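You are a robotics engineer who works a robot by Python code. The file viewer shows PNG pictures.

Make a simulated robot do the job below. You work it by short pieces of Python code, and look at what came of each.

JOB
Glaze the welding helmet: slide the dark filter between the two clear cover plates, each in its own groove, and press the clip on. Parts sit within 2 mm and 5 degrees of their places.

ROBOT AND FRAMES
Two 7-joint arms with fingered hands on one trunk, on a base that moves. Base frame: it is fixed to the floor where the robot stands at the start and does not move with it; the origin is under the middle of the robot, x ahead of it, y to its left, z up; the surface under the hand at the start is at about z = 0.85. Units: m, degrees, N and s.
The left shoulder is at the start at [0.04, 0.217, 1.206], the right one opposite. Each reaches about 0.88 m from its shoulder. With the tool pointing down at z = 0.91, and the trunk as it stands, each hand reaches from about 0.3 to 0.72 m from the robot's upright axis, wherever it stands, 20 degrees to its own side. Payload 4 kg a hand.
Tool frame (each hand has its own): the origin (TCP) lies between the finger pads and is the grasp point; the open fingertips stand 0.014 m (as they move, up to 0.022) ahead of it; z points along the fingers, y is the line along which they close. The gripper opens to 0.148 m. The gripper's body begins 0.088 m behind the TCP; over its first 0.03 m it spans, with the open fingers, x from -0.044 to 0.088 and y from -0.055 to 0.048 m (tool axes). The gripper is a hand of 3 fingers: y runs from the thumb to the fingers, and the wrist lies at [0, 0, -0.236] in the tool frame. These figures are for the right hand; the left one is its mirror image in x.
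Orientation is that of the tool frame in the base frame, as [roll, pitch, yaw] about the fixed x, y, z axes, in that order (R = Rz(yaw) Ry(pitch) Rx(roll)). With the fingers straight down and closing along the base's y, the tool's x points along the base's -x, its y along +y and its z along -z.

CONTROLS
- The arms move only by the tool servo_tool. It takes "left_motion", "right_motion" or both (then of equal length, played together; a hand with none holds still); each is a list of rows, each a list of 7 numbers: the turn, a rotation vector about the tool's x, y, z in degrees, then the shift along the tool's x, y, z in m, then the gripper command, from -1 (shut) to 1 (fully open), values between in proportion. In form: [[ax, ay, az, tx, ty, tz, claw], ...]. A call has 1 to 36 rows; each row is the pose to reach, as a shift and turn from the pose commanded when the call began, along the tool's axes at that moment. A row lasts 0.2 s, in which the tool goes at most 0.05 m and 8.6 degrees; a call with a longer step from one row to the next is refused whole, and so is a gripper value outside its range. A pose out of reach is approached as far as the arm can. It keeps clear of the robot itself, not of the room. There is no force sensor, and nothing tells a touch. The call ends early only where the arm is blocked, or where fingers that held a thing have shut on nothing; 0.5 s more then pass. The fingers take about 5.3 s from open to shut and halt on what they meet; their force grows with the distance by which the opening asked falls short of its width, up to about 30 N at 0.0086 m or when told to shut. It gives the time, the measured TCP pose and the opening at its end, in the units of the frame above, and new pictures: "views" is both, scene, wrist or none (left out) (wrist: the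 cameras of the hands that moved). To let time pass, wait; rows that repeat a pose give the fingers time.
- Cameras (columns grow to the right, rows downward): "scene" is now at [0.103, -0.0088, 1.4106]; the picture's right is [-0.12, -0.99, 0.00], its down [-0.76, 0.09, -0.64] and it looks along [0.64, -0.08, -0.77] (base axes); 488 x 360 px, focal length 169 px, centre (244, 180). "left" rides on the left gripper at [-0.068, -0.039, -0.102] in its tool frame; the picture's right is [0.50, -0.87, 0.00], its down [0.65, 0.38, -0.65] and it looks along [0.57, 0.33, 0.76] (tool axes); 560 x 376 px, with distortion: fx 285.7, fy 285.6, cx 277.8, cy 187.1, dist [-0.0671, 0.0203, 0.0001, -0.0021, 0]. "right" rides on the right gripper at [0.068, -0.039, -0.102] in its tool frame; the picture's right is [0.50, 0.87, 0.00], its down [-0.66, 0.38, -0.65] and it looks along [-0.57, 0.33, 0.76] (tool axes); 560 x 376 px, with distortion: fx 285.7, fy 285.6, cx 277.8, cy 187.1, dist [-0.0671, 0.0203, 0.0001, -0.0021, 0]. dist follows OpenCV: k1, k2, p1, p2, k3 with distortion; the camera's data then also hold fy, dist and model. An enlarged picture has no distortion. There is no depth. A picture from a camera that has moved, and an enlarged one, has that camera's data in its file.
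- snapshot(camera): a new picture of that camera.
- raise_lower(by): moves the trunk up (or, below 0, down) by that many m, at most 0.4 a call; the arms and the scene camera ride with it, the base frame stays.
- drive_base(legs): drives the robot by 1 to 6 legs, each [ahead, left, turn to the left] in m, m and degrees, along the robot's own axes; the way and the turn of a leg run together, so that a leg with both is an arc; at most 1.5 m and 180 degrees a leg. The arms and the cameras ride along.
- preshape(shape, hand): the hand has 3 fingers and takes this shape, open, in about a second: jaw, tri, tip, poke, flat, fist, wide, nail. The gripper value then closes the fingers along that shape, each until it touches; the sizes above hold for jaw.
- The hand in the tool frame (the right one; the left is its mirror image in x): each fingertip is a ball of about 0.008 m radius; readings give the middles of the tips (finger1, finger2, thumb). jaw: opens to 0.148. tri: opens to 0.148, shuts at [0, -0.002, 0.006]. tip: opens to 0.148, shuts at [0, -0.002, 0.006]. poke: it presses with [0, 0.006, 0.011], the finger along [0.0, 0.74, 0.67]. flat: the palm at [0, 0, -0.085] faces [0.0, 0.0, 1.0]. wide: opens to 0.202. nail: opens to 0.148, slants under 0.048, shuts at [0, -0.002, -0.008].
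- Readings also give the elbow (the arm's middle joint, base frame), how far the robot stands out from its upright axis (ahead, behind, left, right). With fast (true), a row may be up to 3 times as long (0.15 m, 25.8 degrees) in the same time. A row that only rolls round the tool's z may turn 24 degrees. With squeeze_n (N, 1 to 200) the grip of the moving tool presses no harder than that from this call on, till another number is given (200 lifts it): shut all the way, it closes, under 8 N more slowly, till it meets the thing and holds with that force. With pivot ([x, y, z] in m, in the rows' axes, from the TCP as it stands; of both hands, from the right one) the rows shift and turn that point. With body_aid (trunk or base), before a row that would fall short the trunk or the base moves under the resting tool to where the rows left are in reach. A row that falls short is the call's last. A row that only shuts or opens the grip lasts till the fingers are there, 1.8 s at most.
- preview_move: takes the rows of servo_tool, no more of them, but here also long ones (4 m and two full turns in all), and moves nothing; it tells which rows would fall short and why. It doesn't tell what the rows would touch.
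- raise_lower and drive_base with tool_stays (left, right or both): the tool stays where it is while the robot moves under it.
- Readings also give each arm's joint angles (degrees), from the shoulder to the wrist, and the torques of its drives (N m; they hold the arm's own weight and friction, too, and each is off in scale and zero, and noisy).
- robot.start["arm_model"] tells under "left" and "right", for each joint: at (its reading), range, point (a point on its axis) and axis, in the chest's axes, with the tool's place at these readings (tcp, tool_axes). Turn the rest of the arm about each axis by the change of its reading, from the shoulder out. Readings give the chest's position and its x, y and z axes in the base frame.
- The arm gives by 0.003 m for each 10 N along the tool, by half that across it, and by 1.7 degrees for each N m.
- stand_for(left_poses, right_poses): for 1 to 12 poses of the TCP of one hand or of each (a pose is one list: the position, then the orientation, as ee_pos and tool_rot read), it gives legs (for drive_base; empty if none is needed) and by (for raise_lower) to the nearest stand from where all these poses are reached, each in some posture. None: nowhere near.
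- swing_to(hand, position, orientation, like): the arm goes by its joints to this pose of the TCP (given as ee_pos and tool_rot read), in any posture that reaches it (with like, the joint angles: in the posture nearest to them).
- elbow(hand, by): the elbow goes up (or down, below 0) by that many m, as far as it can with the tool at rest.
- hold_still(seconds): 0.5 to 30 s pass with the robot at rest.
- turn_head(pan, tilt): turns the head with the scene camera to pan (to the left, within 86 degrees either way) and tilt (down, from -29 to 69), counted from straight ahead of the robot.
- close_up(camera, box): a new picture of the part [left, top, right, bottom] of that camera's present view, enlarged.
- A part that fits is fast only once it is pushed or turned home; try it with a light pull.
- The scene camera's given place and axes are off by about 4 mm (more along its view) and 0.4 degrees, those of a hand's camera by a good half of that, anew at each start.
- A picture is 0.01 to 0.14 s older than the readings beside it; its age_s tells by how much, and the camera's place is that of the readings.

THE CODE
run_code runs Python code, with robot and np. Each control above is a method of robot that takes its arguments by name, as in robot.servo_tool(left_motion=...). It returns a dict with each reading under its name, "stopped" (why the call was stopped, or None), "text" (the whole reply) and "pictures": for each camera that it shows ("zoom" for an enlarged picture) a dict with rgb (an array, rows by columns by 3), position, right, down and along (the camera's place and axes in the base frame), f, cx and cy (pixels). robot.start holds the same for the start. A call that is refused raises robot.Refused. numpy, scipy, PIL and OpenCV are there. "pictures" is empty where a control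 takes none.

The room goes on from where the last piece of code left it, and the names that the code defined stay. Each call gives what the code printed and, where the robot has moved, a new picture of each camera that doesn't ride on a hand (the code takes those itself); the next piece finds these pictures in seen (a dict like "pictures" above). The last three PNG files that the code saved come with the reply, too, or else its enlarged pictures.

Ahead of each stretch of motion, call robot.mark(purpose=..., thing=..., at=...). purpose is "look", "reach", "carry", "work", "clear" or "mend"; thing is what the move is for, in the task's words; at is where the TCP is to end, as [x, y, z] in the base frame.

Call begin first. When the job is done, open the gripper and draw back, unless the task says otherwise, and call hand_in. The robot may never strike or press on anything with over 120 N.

Request:
begin()

```text
The code runs in /workdir/runs/start0.
t: 0.0
left_ee_pos: [0.4, 0.2125, 1.2793]
left_tool_rot: [-180.0, -0.1, -180.0]
left_finger_gap: 0.1477
left_shape: jaw
left_fingertips: [[-0.0706, 0.0418, 0.0057], [0.0707, 0.0414, 0.0057], [-0.0008, -0.0815, 0.0054]]
left_joint angles: [136.2, 40.2, -97.4, 98.0, -102.7, 136.3, -79.9]
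left_joint torques: [12.51, -6.0, 4.92, -3.93, -0.1, -0.02, -0.1]
left_elbow: [0.2491, 0.4277, 1.4184]
right_ee_pos: [0.3539, -0.152, 1.2086]
right_tool_rot: [179.9, -0.2, 179.9]
right_finger_gap: 0.1476
right_shape: jaw
right_fingertips: [[0.0712, 0.0407, 0.006], [-0.0714, 0.0414, 0.0059], [-0.0008, -0.0827, 0.0058]]
right_joint angles: [114.9, 36.5, -72.2, 116.9, -108.3, 137.7, 126.9]
right_joint torques: [14.06, -2.31, 5.11, -1.81, 0.0, 0.03, 0.0]
right_elbow: [0.3186, -0.4105, 1.3411]
trunk travel left (down, up): [-0.376, 0.13]
robot x, y, heading: [-0.0017, -0.0013, 0.2]
stands out: [0.494, 0.276, 0.501, 0.482]
chest position: [0.0047, -0.0003, 1.2051]
chest axes: [[1.0, 0.0, -0.004], [0.0, 1.0, -0.0002], [0.004, 0.0002, 1.0]]
head pan, tilt: [-6.7, 49.8]
at 0 s; pictures: scene
```

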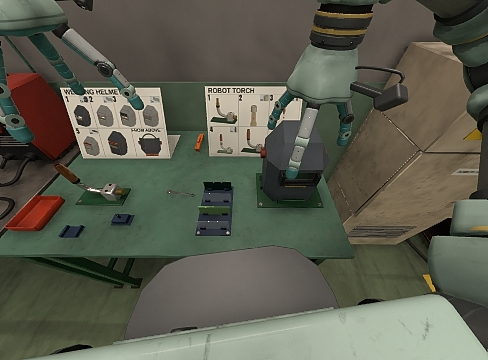

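```python
from PIL import Image
import json
def save(p,name):
    Image.fromarray(np.asarray(p['rgb']).astype('uint8')).save(name)
r=robot.close_up(camera='scene',box=[55,80,180,170]); save(r['pictures']['zoom'],'a.png')
print(r['text'])
r=robot.close_up(camera='scene',box=[170,170,260,245]); save(r['pictures']['zoom'],'b.png')
r=robot.close_up(camera='scene',box=[240,115,350,215]); save(r['pictures']['zoom'],'c.png')
print({k:(v if k!='rgb' else v.shape) for k,v in r['pictures']['zoom'].items()})
print(robot.start.keys())
print(robot.start['arm_model'])
```

```text
3.90 times; it has an f, cx and cy of its own
{'position': array([ 0.103 , -0.0088,  1.4106]), 'right': array([-1.161e-01, -9.932e-01,  6.000e-04]), 'down': array([-0.7613,  0.0886, -0.6423]), 'along': array([ 0.6379, -0.0751, -0.7665]), 'f': 607.3, 'cx': 60.4, 'cy': 234.0, 'age_s': 0.046, 'rgb': (360, 488, 3)}
dict_keys(['stopped', 'text', 't', 'left_ee_pos', 'left_tool_rot', 'left_finger_gap', 'left_shape', 'left_fingertips', 'left_joint angles', 'left_joint torques', 'left_elbow', 'right_ee_pos', 'right_tool_rot', 'right_finger_gap', 'right_shape', 'right_fingertips', 'right_joint angles', 'right_joint torques', 'right_elbow', 'trunk travel left (down, up)', 'robot x, y, heading', 'stands out', 'chest position', 'chest axes', 'head pan, tilt', 'pictures', 'arm_model'])
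{'left': {'at': [136.24, 40.24, -97.39, 98.01, -102.72, 136.3, -79.88], 'range': [[-66.0, 170.0], [-23.0, 147.0], [-147.0, 147.0], [2.0, 144.0], [-164.0, 164.0], [-164.0, 164.0], [-172.0, 172.0]], 'point': [[0.0352, 0.1462, 0.001], [0.0352, 0.2163, 0.001], [0.0928, 0.2871, 0.0617], [0.2433, 0.4295, 0.2145], [0.3017, 0.3709, 0.2587], [0.3879, 0.2123, 0.3145], [0.3883, 0.2123, 0.2595]], 'axis': [[0.0, -1.0, -0.0002], [-0.725, -0.0001, 0.6888], [-0.5257, -0.646, -0.5535], [0.6618, 0.0983, -0.7432], [-0.456, 0.8397, -0.295], [0.1484, 0.8524, 0.5013], [-0.007, -0.0001, 1.0]], 'slides': [False, False, False, False, False, False, False], 'tcp': [0.3895, 0.2124, 0.0788], 'tool_axes': [[-1.0, -0.0002, -0.007], [-0.0002, 1.0, 0.0001], [0.007, 0.0001, -1.0]]}, 'right': {'at': [114.87, 36.55, -72.22, 116.94, -108.31, 137.74, 126.93], 'range': [[-66.0, 170.0], [-23.0, 147.0], [-147.0, 147.0], [2.0, 144.0], [-164.0, 164.0], [-164.0, 164.0], [-172.0, 172.0]], 'point': [[0.0352, -0.1466, 0.0009], [0.0352, -0.2168, 0.0009], [0.115, -0.282, 0.0382], [0.3125, -0.4113, 0.1409], [0.3384, -0.3322, 0.1843], [0.3408, -0.1525, 0.2423], [0.3411, -0.1524, 0.1873]], 'axis': [[0.0, -1.0, -0.0002], [0.4241, 0.0002, -0.9056], [0.7275, -0.5955, 0.3406], [-0.5686, -0.2455, 0.7852], [0.0127, 0.9517, 0.3068], [-0.5152, 0.6944, -0.5024], [0.007, 0.002, -1.0]], 'slides': [False, False, False, False, False, False, False], 'tcp': [0.3424, -0.152, 0.0066], 'tool_axes': [[-1.0, 0.0023, -0.007], [0.0023, 1.0, 0.002], [0.007, 0.002, -1.0]]}}
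at 0 s; pictures: a.png, b.png, c.png
```

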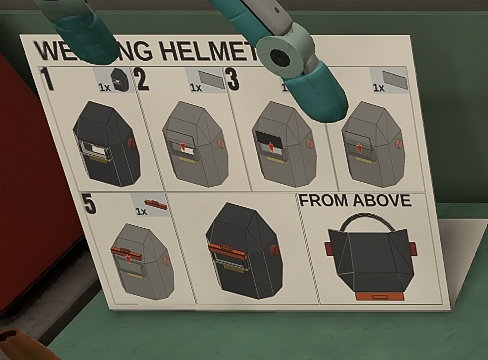

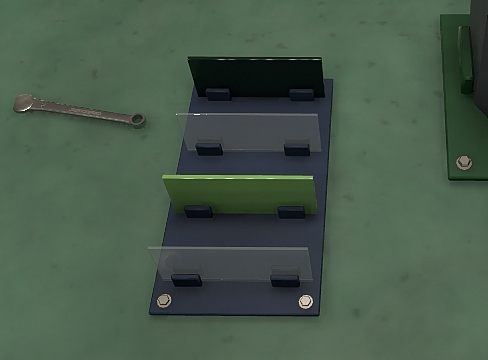

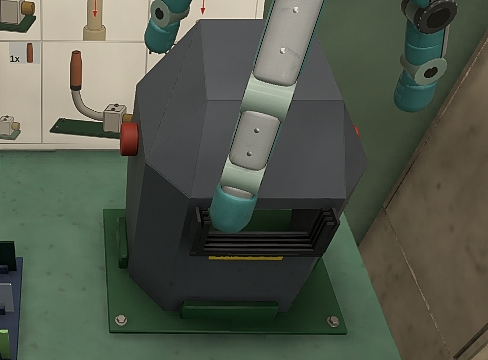

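```python
def cu(cam,box,name,scale=2):
    r=robot.close_up(camera=cam,box=box); p=r['pictures']['zoom']
    im=Image.fromarray(np.asarray(p['rgb']).astype('uint8'))
    if scale!=1: im=im.resize((int(im.width*scale),int(im.height*scale)),Image.LANCZOS)
    im.save(name); return p
cu('scene',[60,90,120,135],'a.png')
cu('scene',[70,120,130,165],'b.png')
cu('scene',[0,150,150,260],'c.png')
```

```text
at 0 s; pictures: a.png, b.png, c.png
```

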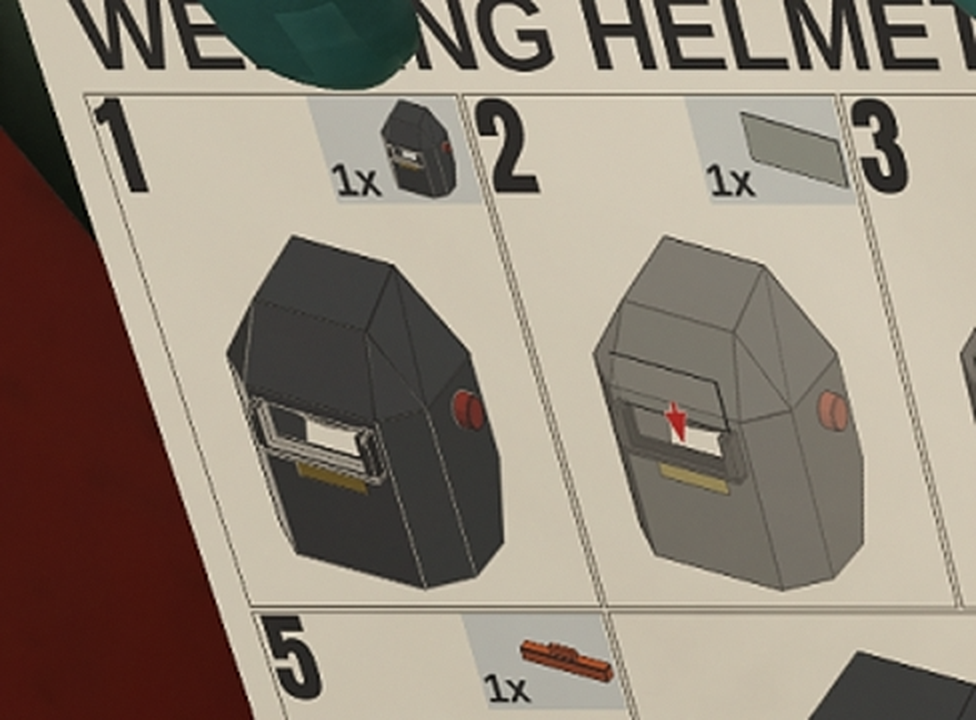

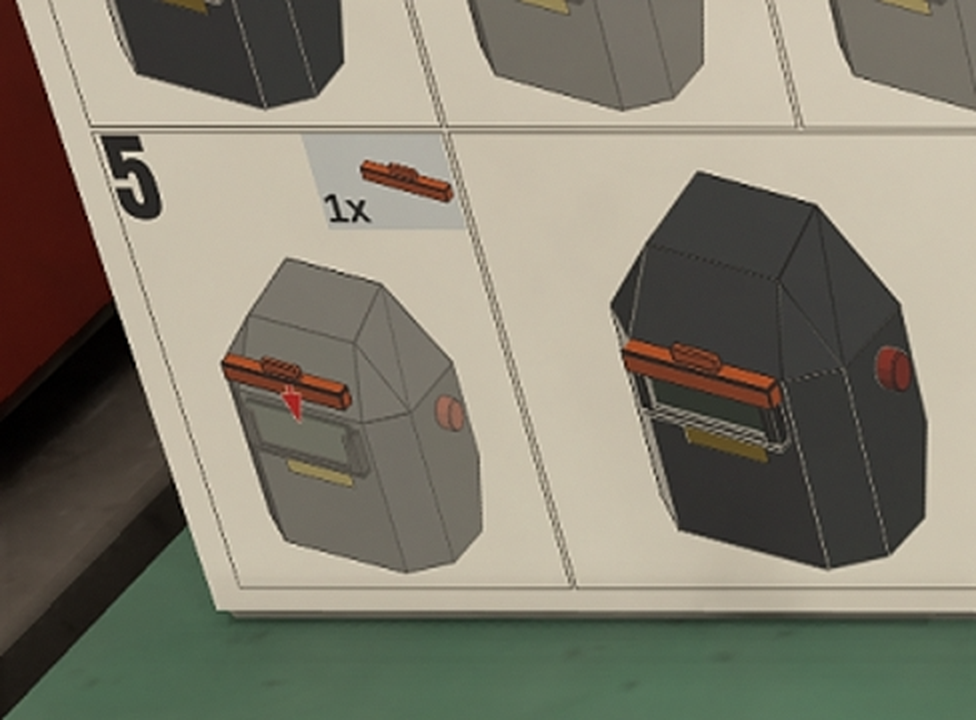

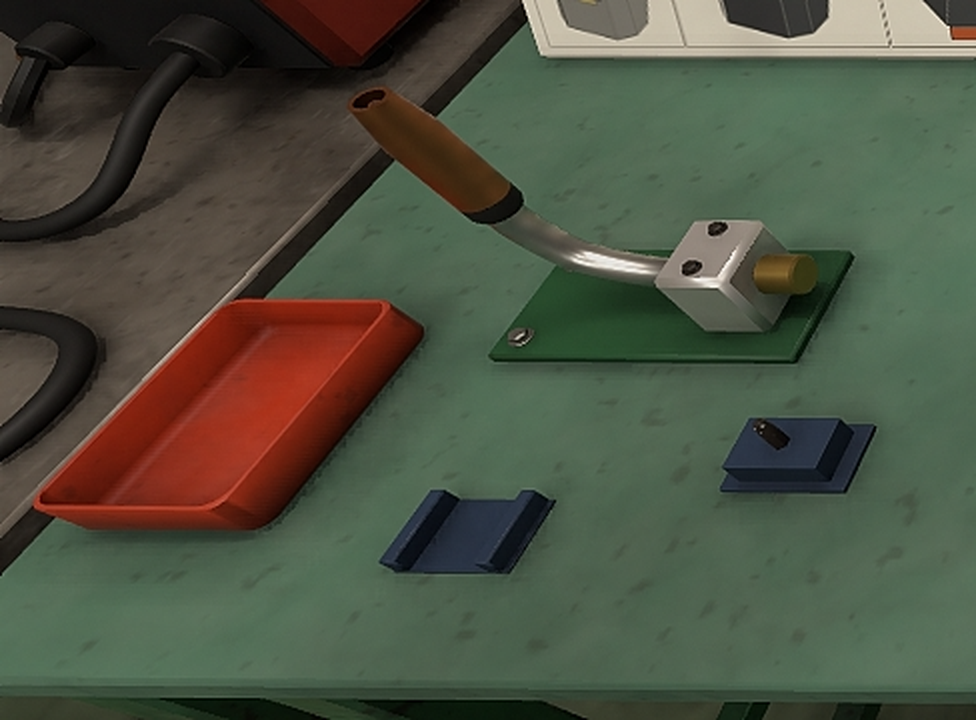

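```python
def snap(cam,name,scale=2):
    p=robot.snapshot(camera=cam)['pictures'][cam]
    im=Image.fromarray(np.asarray(p['rgb']).astype('uint8'))
    if scale!=1: im=im.resize((int(im.width*scale),int(im.height*scale)),Image.LANCZOS)
    im.save(name); return p
L0=snap('left','a.png');R0=snap('right','b.png');S0=snap('scene','c.png')
for p in (L0,R0,S0): print({k:(v if k!='rgb' else v.shape) for k,v in p.items()})
```

```text
{'position': array([0.4688, 0.1734, 1.3804]), 'right': array([-5.002e-01, -8.659e-01,  5.000e-04]), 'down': array([-0.654 ,  0.3782,  0.6552]), 'along': array([-0.5676,  0.3274, -0.7554]), 'f': 285.7, 'cx': 277.8, 'cy': 187.1, 'fy': 285.6, 'dist': array([-0.0671,  0.0203,  0.0001, -0.0021,  0.    ]), 'model': 'radial', 'age_s': 0.045, 'rgb': (376, 560, 3)}
{'position': array([ 0.2829, -0.1888,  1.3087]), 'right': array([-0.4975,  0.8675,  0.0021]), 'down': array([0.6568, 0.375 , 0.6542]), 'along': array([ 0.5668,  0.3268, -0.7562]), 'f': 285.7, 'cx': 277.8, 'cy': 187.1, 'fy': 285.6, 'dist': array([-0.0671,  0.0203,  0.0001, -0.0021,  0.    ]), 'model': 'radial', 'age_s': 0.027, 'rgb': (376, 560, 3)}
{'position': array([ 0.103 , -0.0088,  1.4106]), 'right': array([-1.161e-01, -9.932e-01,  6.000e-04]), 'down': array([-0.7613,  0.0886, -0.6423]), 'along': array([ 0.6379, -0.0751, -0.7665]), 'f': 168.7, 'cx': 244.0, 'cy': 180.0, 'age_s': 0.046, 'rgb': (360, 488, 3)}
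at 0 s; pictures: a.png, b.png, c.png
```

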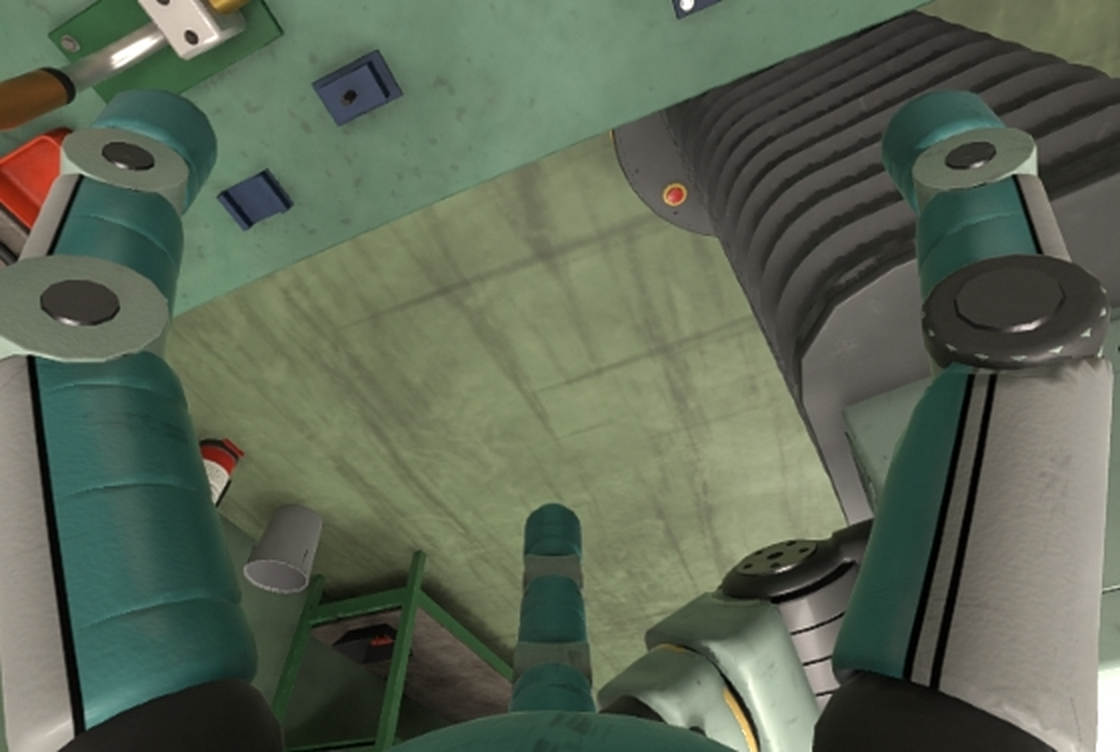

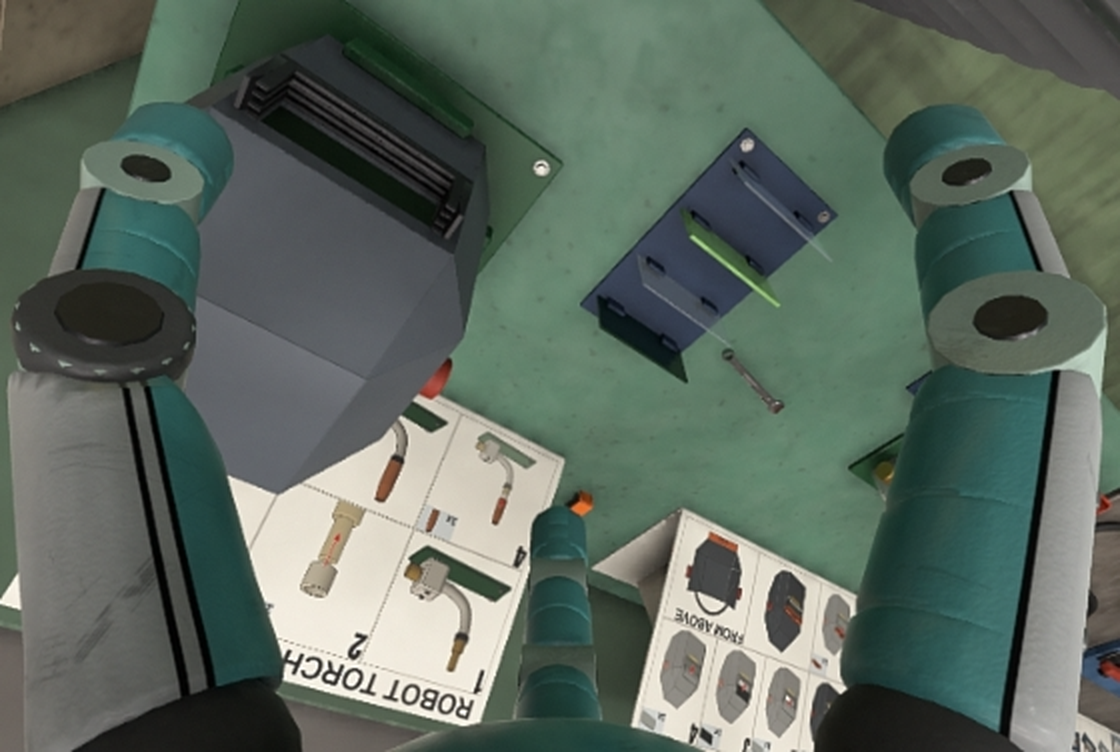

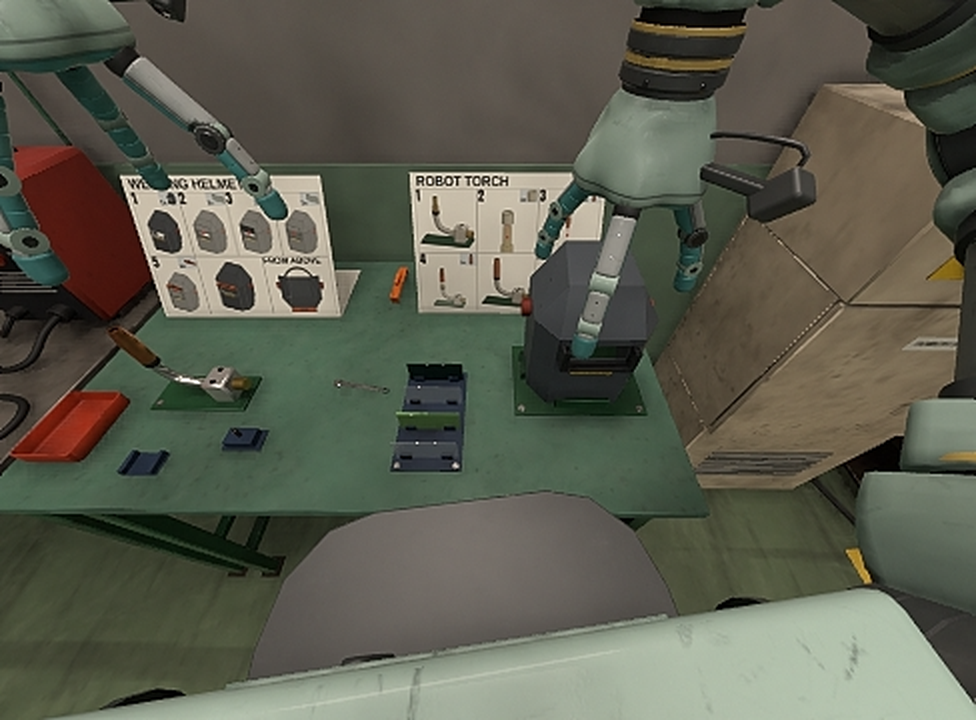

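```python
Sclip=cu('scene',[170,120,230,165],'a.png')
Rh=cu('right',[105,15,255,125],'b.png')
Sh=cu('scene',[268,160,332,208],'c.png')
for p in (Sclip,Rh,Sh): print({k:(v if k!='rgb' else v.shape) for k,v in p.items()})
```

```text
{'position': array([ 0.103 , -0.0088,  1.4106]), 'right': array([-1.161e-01, -9.932e-01,  6.000e-04]), 'down': array([-0.7613,  0.0886, -0.6423]), 'along': array([ 0.6379, -0.0751, -0.7665]), 'f': 1349.6, 'cx': 596.0, 'cy': 480.0, 'age_s': 0.046, 'rgb': (360, 488, 3)}
{'position': array([ 0.2829, -0.1888,  1.3087]), 'right': array([-0.4975,  0.8675,  0.0021]), 'down': array([0.6568, 0.375 , 0.6542]), 'along': array([ 0.5668,  0.3268, -0.7562]), 'f': 920.3, 'cx': 605.2, 'cy': 576.3, 'age_s': 0.027, 'rgb': (375, 560, 3)}
{'position': array([ 0.103 , -0.0088,  1.4106]), 'right': array([-1.161e-01, -9.932e-01,  6.000e-04]), 'down': array([-0.7613,  0.0886, -0.6423]), 'along': array([ 0.6379, -0.0751, -0.7665]), 'f': 1265.2, 'cx': -176.0, 'cy': 150.0, 'age_s': 0.046, 'rgb': (360, 488, 3)}
at 0 s; pictures: a.png, b.png, c.png
```

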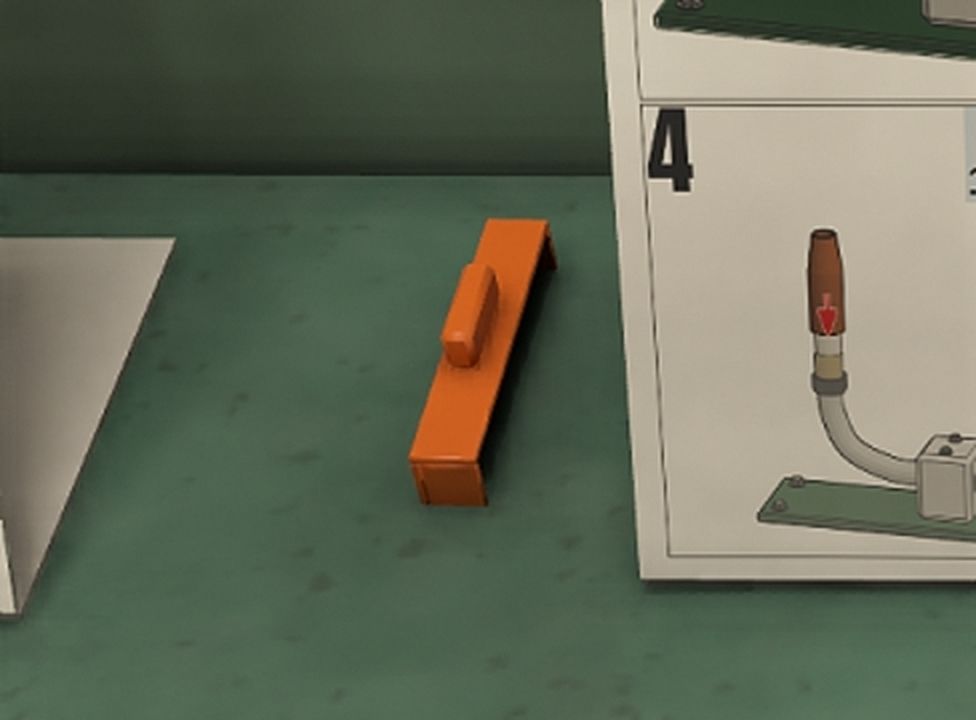

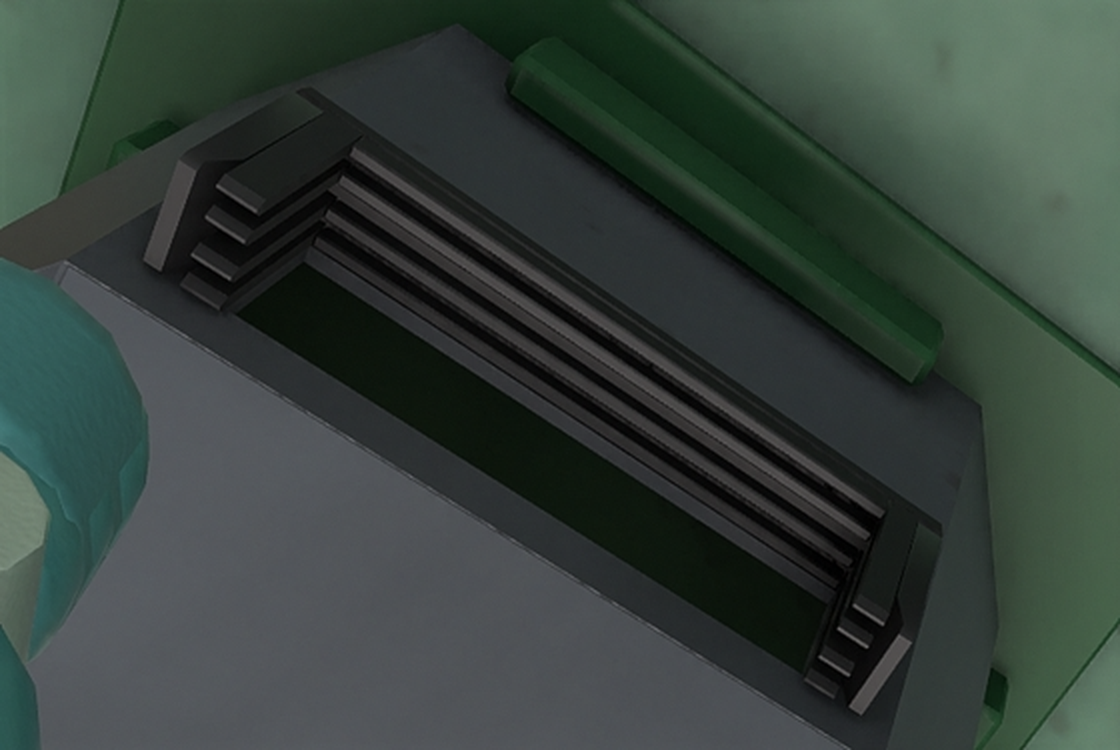

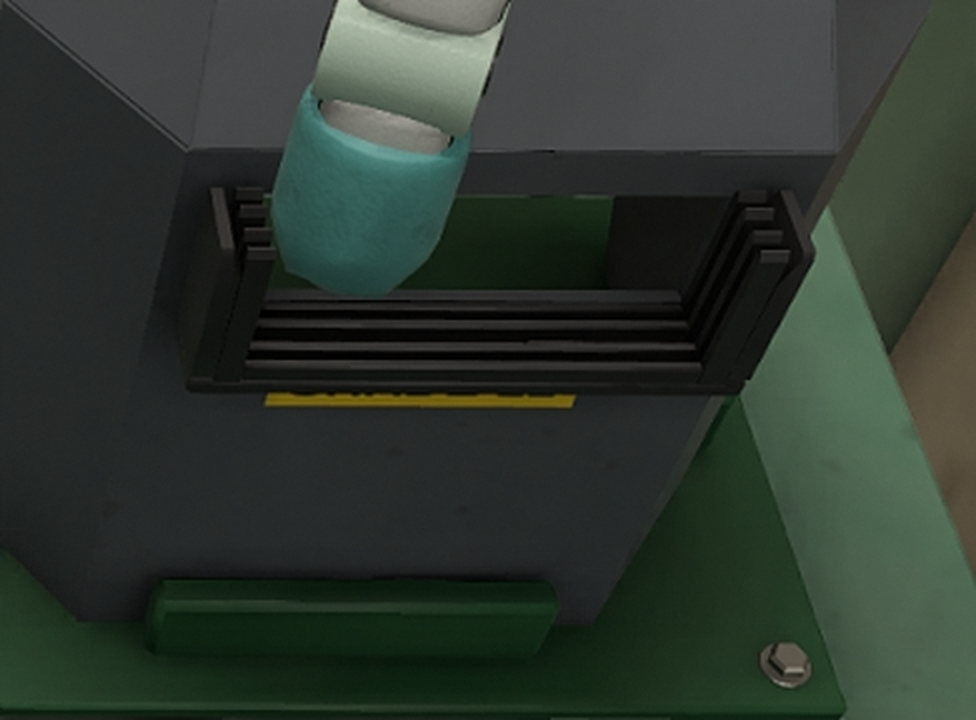

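```python
import cv2
def show(p,name,scale=2,gamma=1.0):
    a=np.asarray(p['rgb']).astype(float)/255
    a=(a**gamma*255).clip(0,255).astype('uint8')
    im=Image.fromarray(a)
    if scale!=1: im=im.resize((int(im.width*scale),int(im.height*scale)),Image.BICUBIC)
    im.save(name)
def cu(cam,box,name=None,scale=2,gamma=1.0):
    p=robot.close_up(camera=cam,box=[float(b) for b in box])['pictures']['zoom']
    if name: show(p,name,scale,gamma)
    return p
R1=cu('right',[108,22,198,82],'a.png',gamma=0.6)
R2=cu('right',[175,70,265,130],'b.png',gamma=0.6)
S1=cu('scene',[298,166,330,190],'c.png',gamma=0.6)
for p in (R1,R2,S1): print({k:(v if k!='rgb' else v.shape) for k,v in p.items() if k in('f','cx','cy','rgb')})
```

```text
{'f': 1653.4, 'cx': 1021.8, 'cy': 991.4, 'rgb': (375, 560, 3)}
{'f': 1731.8, 'cx': 635.0, 'cy': 722.6, 'rgb': (375, 560, 3)}
{'f': 2530.4, 'cx': -806.0, 'cy': 210.0, 'rgb': (360, 488, 3)}
at 0 s; pictures: a.png, b.png, c.png
```

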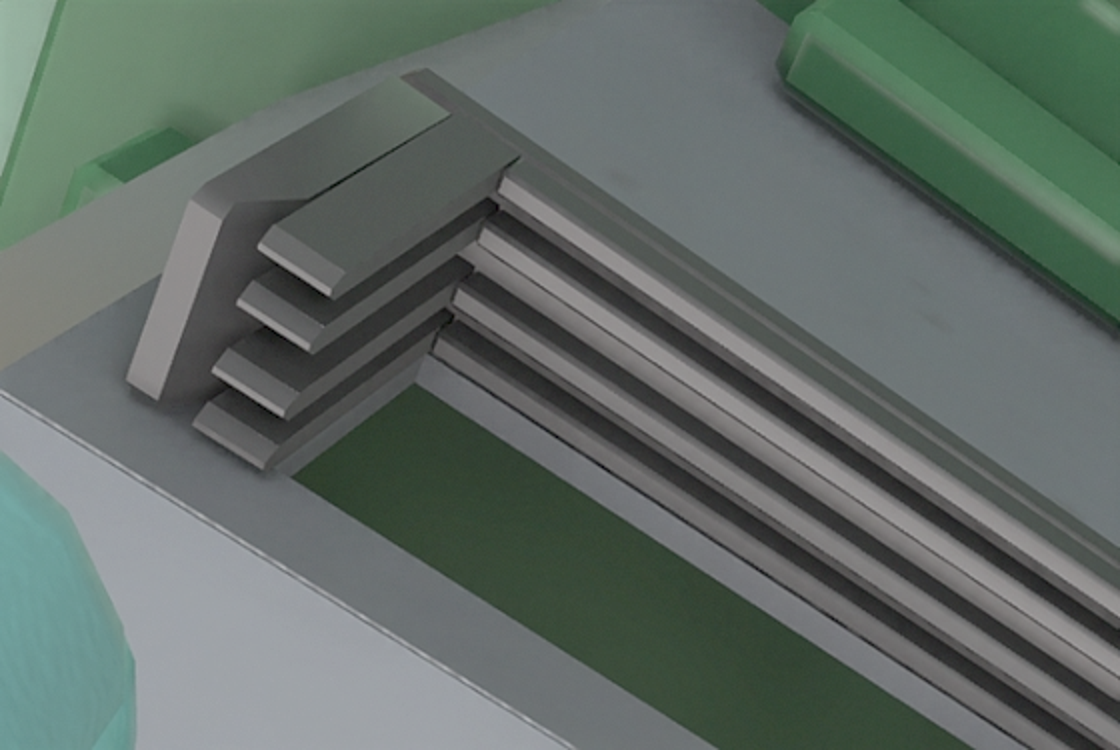

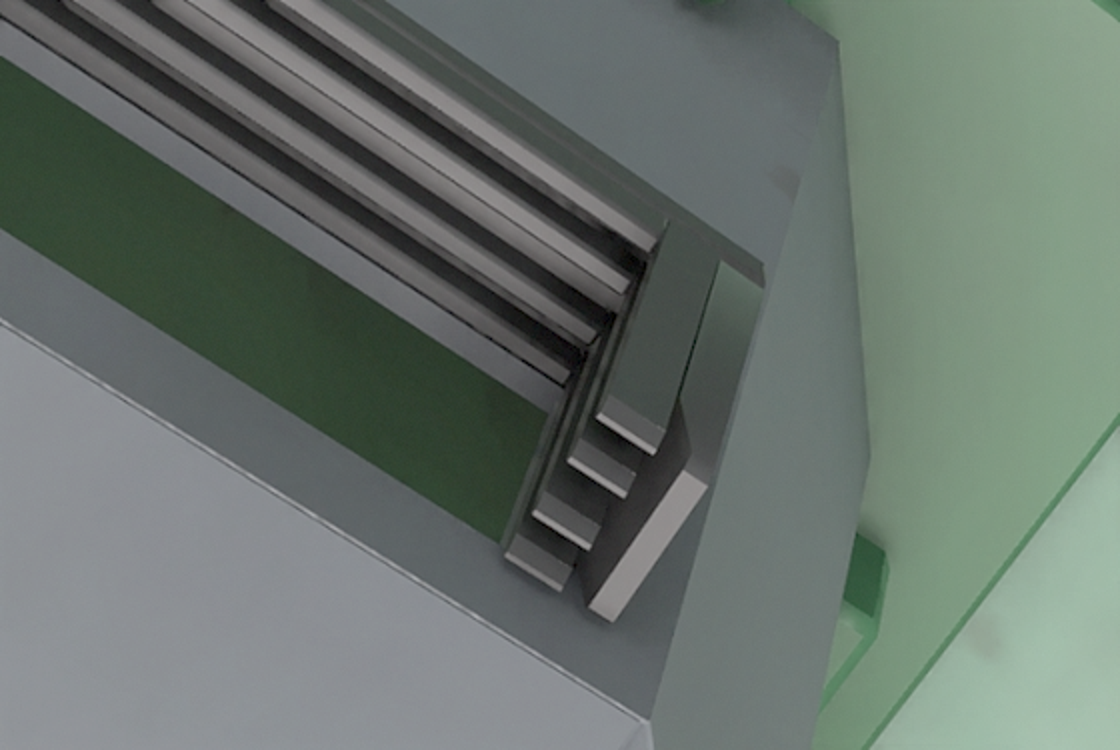

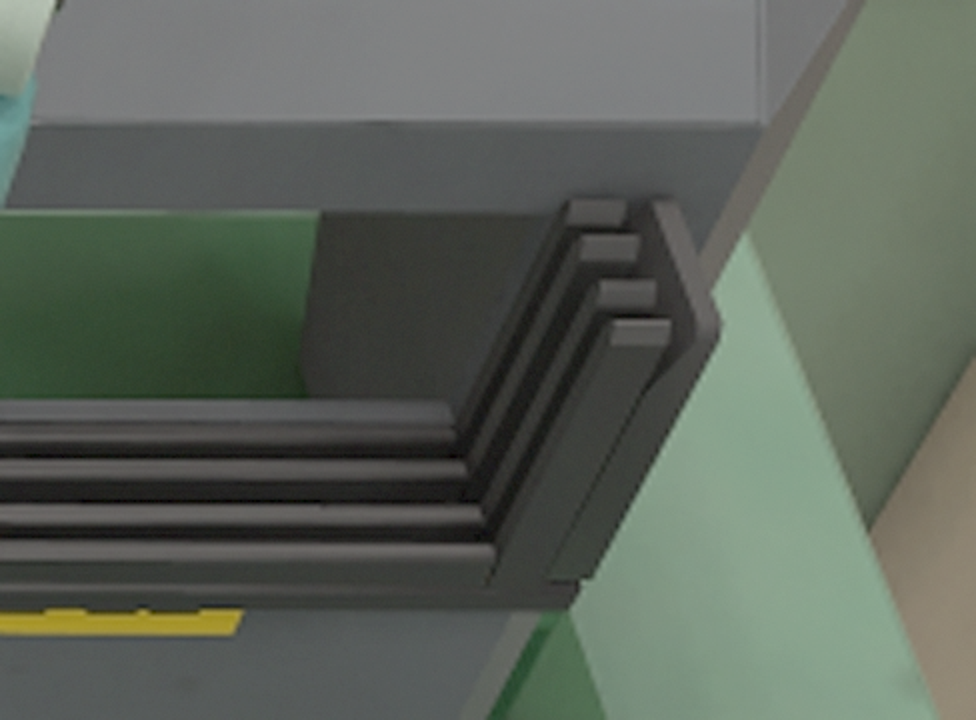

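```python
np.set_printoptions(precision=4,suppress=True,linewidth=160)
def ray(p,u,v,s=2):
    u=u/s;v=v/s
    x=(u-p['cx'])/p['f']; y=(v-p['cy'])/p.get('fy',p['f'])
    if 'dist' in p and p['dist'] is not None:
        K=np.array([[p['f'],0,p['cx']],[0,p.get('fy',p['f']),p['cy']],[0,0,1.]])
        x,y=cv2.undistortPoints(np.array([[[u,v]]],float),K,np.array(p['dist'],float))[0,0]
    d=np.array(p['along'])+x*np.array(p['right'])+y*np.array(p['down'])
    return np.array(p['position'],float),d/np.linalg.norm(d)
def tri(*rays):
    A=np.zeros((3,3));b=np.zeros(3)
    for o,d in rays:
        M=np.eye(3)-np.outer(d,d);A+=M;b+=M@o
    X=np.linalg.solve(A,b)
    return X,[round(float(np.linalg.norm(np.cross(X-o,d)))*1000,2) for o,d in rays]
def atz(r,z):
    o,d=r;return o+d*(z-o[2])/d[2]
def proj(p,X,s=2):
    X=np.atleast_2d(X)-np.array(p['position'])
    z=X@np.array(p['along']);x=X@np.array(p['right'])/z;y=X@np.array(p['down'])/z
    if 'dist' in p and p['dist'] is not None:
        k1,k2,p1,p2,k3=p['dist'];r2=x*x+y*y;f=1+k1*r2+k2*r2*r2+k3*r2**3
        x,y=x*f+2*p1*x*y+p2*(r2+2*x*x),y*f+p1*(r2+2*y*y)+2*p2*x*y
    return np.c_[(x*p['f']+p['cx'])*s,(y*p.get('fy',p['f'])+p['cy'])*s]
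pairs=[((329,294),(612,321)),((260,246),(669,321)),((311,351),(599,282)),((238,303),(655,282)),((286,417),(583,236)),((213,370),(639,236)),((265,470),(570,201)),((193,425),(626,201)),((158,400),(652,201)),((128,380),(674,201)),((220,219),(696,317)),((191,199),(720,317))]
for a,b in pairs: print(tri(ray(R1,*a),ray(S1,*b)))
print('left wall',tri(ray(R2,612,621),ray(Sh,211,188)),tri(ray(R2,706,485),ray(Sh,221,249)),tri(ray(R2,654,453),ray(Sh,247,249)))
print('brow',tri(ray(R2,648,722),ray(Sh,190,148)),tri(ray(Rh,66,263),ray(Sh,836,152)))
R3=cu('right',[280,55,430,200],'a.png',gamma=0.8)
S3=cu('scene',[180,175,260,240],'b.png',gamma=0.8)
```

```text
(array([ 0.4091, -0.2699,  1.0272]), [0.01, 0.01])
(array([ 0.4078, -0.275 ,  1.028 ]), [0.04, 0.04])
(array([ 0.4137, -0.2701,  1.028 ]), [0.04, 0.04])
(array([ 0.4129, -0.2757,  1.0282]), [0.01, 0.01])
(array([ 0.4196, -0.2707,  1.0284]), [0.01, 0.01])
(array([ 0.4188, -0.2763,  1.0285]), [0.03, 0.03])
(array([ 0.4247, -0.2715,  1.028 ]), [0.05, 0.05])
(array([ 0.4239, -0.2771,  1.0281]), [0.07, 0.07])
(array([ 0.4234, -0.2798,  1.0283]), [0.06, 0.06])
(array([ 0.4231, -0.282 ,  1.0283]), [0.13, 0.13])
(array([ 0.4073, -0.2777,  1.0286]), [0.23, 0.23])
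(array([ 0.4068, -0.2797,  1.029 ]), [0.18, 0.18])
left wall (array([ 0.4407, -0.1659,  1.0243]), [0.33, 0.33]) (array([ 0.4247, -0.1639,  1.0237]), [0.26, 0.26]) (array([ 0.4241, -0.1691,  1.0238]), [0.19, 0.19])
brow (array([ 0.4423, -0.1602,  1.0351]), [0.45, 0.45]) (array([ 0.4234, -0.2878,  1.0387]), [0.06, 0.06])
at 0 s; pictures: a.png, b.png
```

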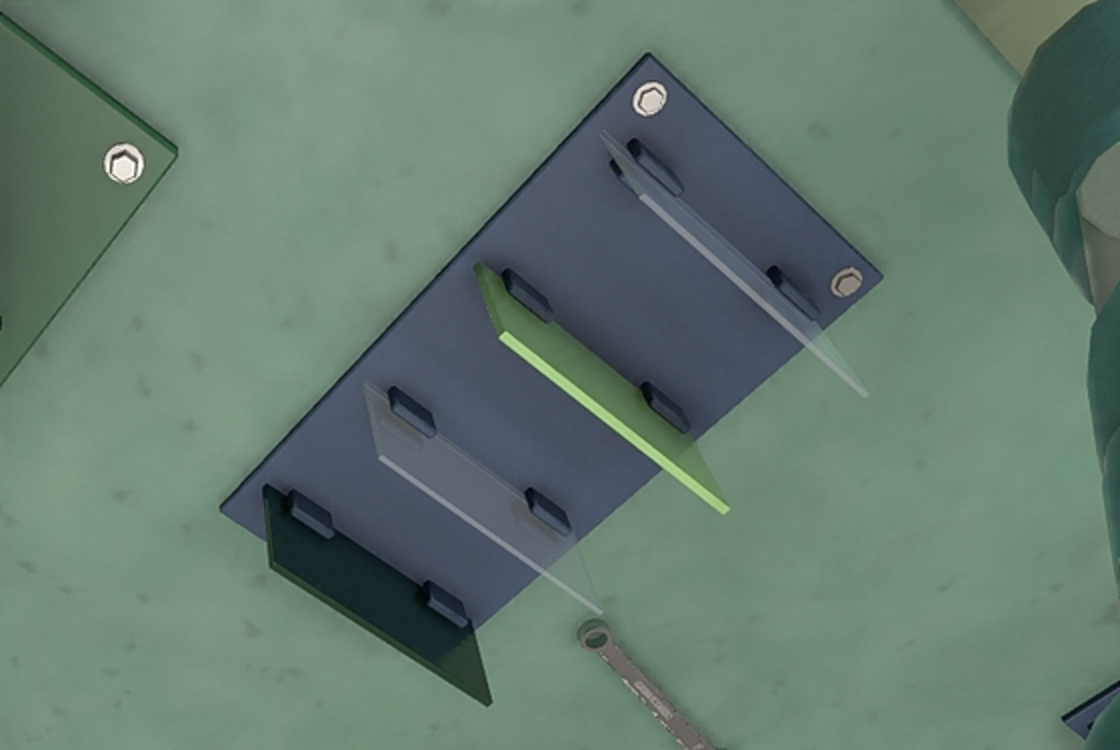

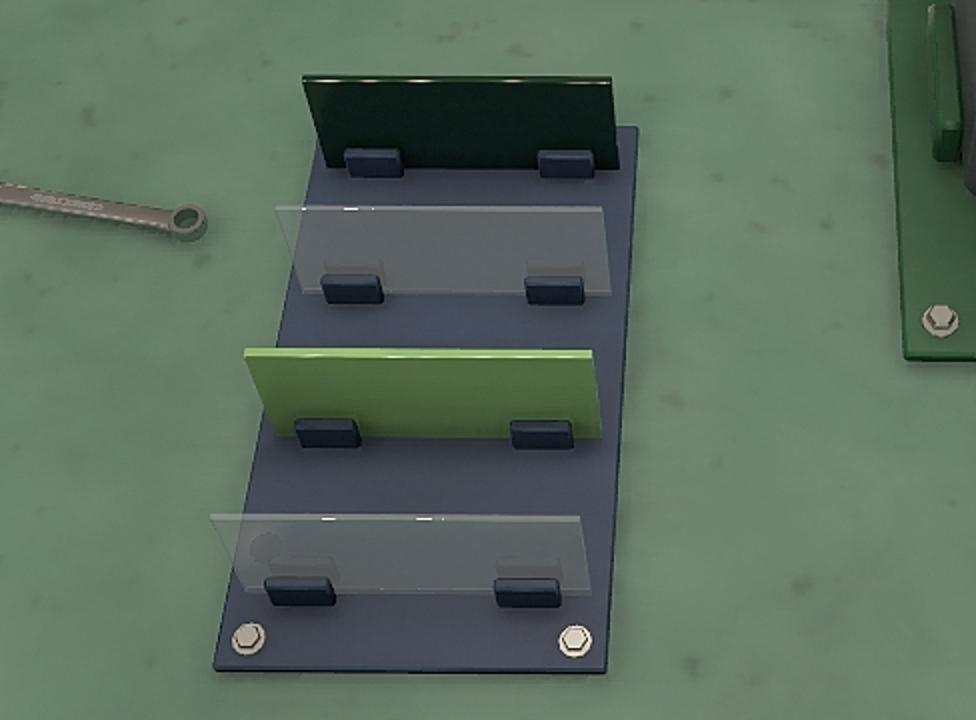

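```python
pp={'c1 R':((641,196),(580,517)),'c1 L':((867,395),(211,515)),'g R':((502,335),(592,353)),'g L':((727,511),(245,351)),'c2 R':((380,458),(601,208)),'c2 L':((601,612),(276,206)),'d R':((271,565),(611,77)),'d L':((490,704),(303,76)),
'rack nr':((648,54),(606,671)),'rack nl':((883,277),(213,668)),'rack fr':((221,510),(638,127)),'boltR':((649,99),(575,638)),'boltL':((847,283),(247,636)),'hbolt':((123,164),(941,317)),'hplate':((177,153),(904,356)),'g Rb':((478,264),(601,438)),'d Rb':((266,485),(619,169))}
for k,(a,b) in pp.items(): print(k,tri(ray(R3,*a),ray(S3,*b)))
S4=cu('scene',[194,212,236,242],'a.png',gamma=0.8)
S5=cu('scene',[110,88,170,133],'b.png',gamma=0.9)
S6=cu('scene',[115,120,175,165],'c.png',gamma=0.9)
```

```text
c1 R (array([0.3547, 0.0128, 0.906 ]), [0.47, 0.47])
c1 L (array([0.3681, 0.12  , 0.9052]), [0.37, 0.37])
g R (array([0.4091, 0.0058, 0.9062]), [0.25, 0.25])
g L (array([0.4228, 0.1131, 0.9054]), [0.26, 0.26])
c2 R (array([ 0.464 , -0.0005,  0.9055]), [0.07, 0.07])
c2 L (array([0.4777, 0.1062, 0.9046]), [0.1, 0.1])
d R (array([ 0.5187, -0.0078,  0.9056]), [0.51, 0.51])
d L (array([0.5323, 0.0992, 0.905 ]), [0.31, 0.31])
rack nr (array([0.3293, 0.0102, 0.8538]), [0.79, 0.79])
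rack nl (array([0.3445, 0.1294, 0.853 ]), [0.77, 0.77])
rack fr (array([ 0.5353, -0.0159,  0.8553]), [0.03, 0.03])
boltR (array([0.3392, 0.0187, 0.8568]), [0.4, 0.4])
boltL (array([0.3519, 0.1188, 0.8559]), [0.42, 0.42])
hbolt (array([ 0.4362, -0.1128,  0.8614]), [0.06, 0.06])
hplate (array([ 0.4268, -0.0987,  0.8545]), [0.19, 0.19])
g Rb (array([0.408 , 0.0067, 0.8551]), [0.97, 0.97])
d Rb (array([ 0.5171, -0.0073,  0.8551]), [0.34, 0.34])
at 0 s; pictures: a.png, b.png, c.png
```

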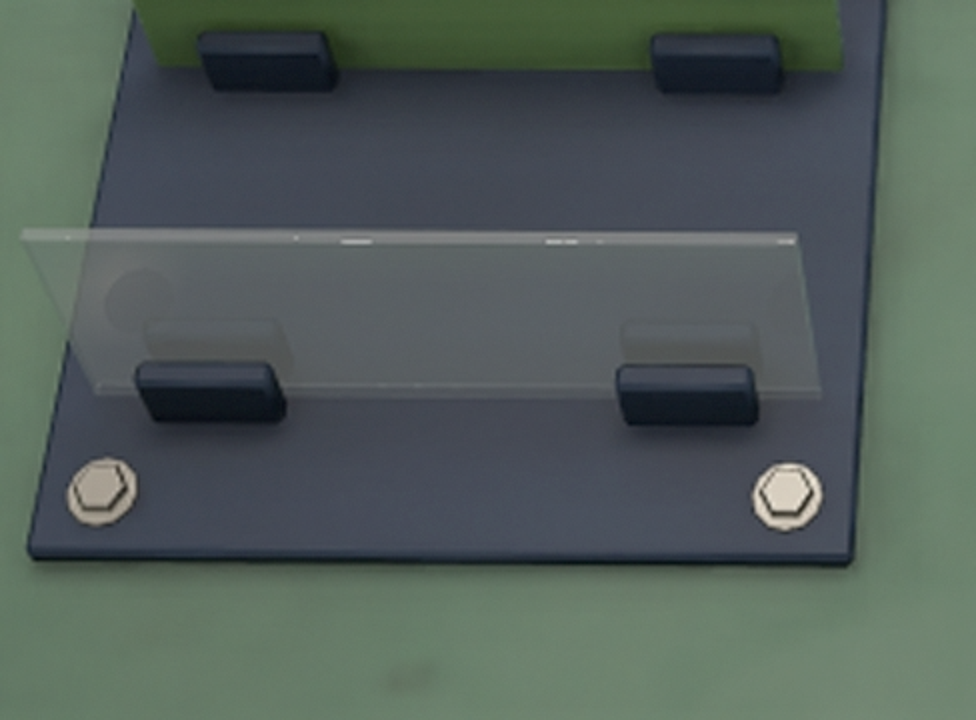

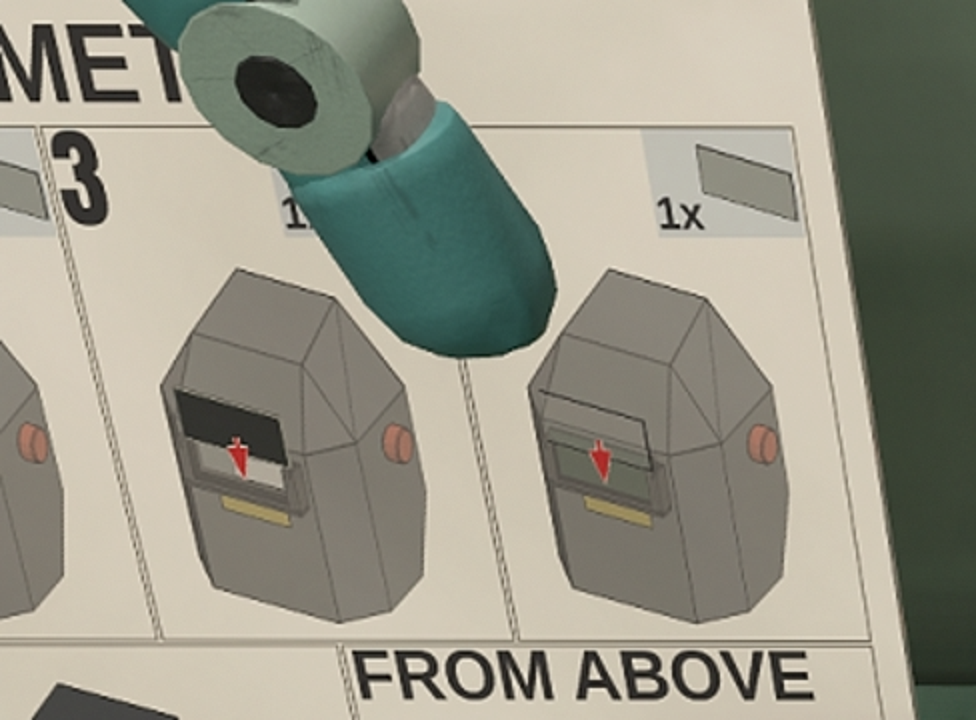

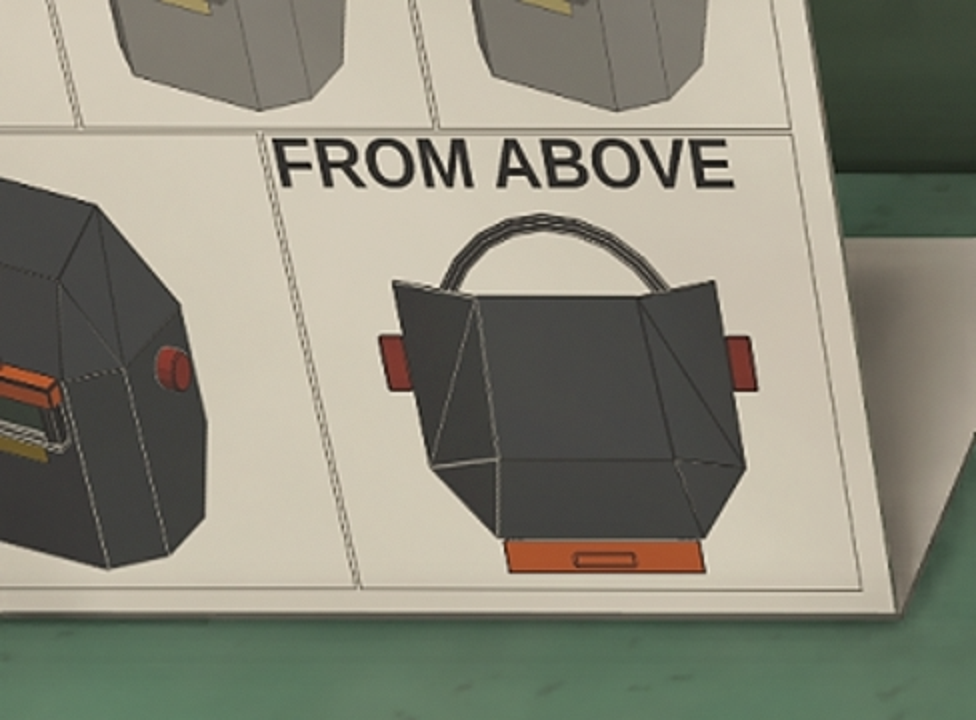

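```python
from scipy.spatial.transform import Rotation as Rot, Slerp
from scipy.optimize import least_squares
R4=cu('right',[90,110,290,255],'a.png',gamma=0.8)
S7=cu('scene',[240,112,360,202],'b.png',gamma=0.8)
for n,uv,z in [('clip near top l',(411,459),0.868),('near top r',(478,459),0.868),('far top l',(488,220),0.868),('far top r',(547,220),0.868),('near bot r',(487,505),0.85),('near bot l',(420,505),0.85),('far bot r',(556,268),0.85),('card R bl',(641,578),0.85),('card L br',(18,613),0.85),('card L foot',(175,238),0.85),('wall',(300,174),0.85)]:
    print(n,atz(ray(Sclip,*uv),z))
for uv in [(0,510),(350,513),(708,516),(646,352)]: print('edge',atz(ray(S0,*uv),0.85))
print('frame bottom',tri(ray(R1,400,77),ray(S1,594,578)),tri(ray(R1,449,116),ray(S1,553,578)),tri(ray(R1,427,69),ray(S1,568,608)),tri(ray(R1,500,192),ray(S1,494,542)))
```

```text
clip near top l [0.7842 0.1553 0.868 ]
near top r [0.7818 0.1347 0.868 ]
far top l [0.9087 0.1379 0.868 ]
far top r [0.9064 0.1179 0.868 ]
near bot r [0.7812 0.1354 0.85  ]
near bot l [0.7837 0.1564 0.85  ]
far bot r [0.9043 0.118  0.85  ]
card R bl [0.7413 0.0867 0.85  ]
card L br [0.7472 0.2743 0.85  ]
card L foot [0.9372 0.2507 0.85  ]
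wall [0.9714 0.211  0.85  ]
edge [0.3518 0.737  0.85  ]
edge [0.2832 0.1879 0.85  ]
edge [ 0.2138 -0.3683  0.85  ]
edge [ 0.5521 -0.4136  0.85  ]
frame bottom (array([ 0.4053, -0.2793,  0.9893]), [0.38, 0.38]) (array([ 0.4063, -0.2753,  0.9887]), [0.53, 0.53]) (array([ 0.406 , -0.2791,  0.983 ]), [0.21, 0.21]) (array([ 0.4091, -0.2691,  0.992 ]), [0.21, 0.21])
at 0 s; pictures: a.png, b.png
```

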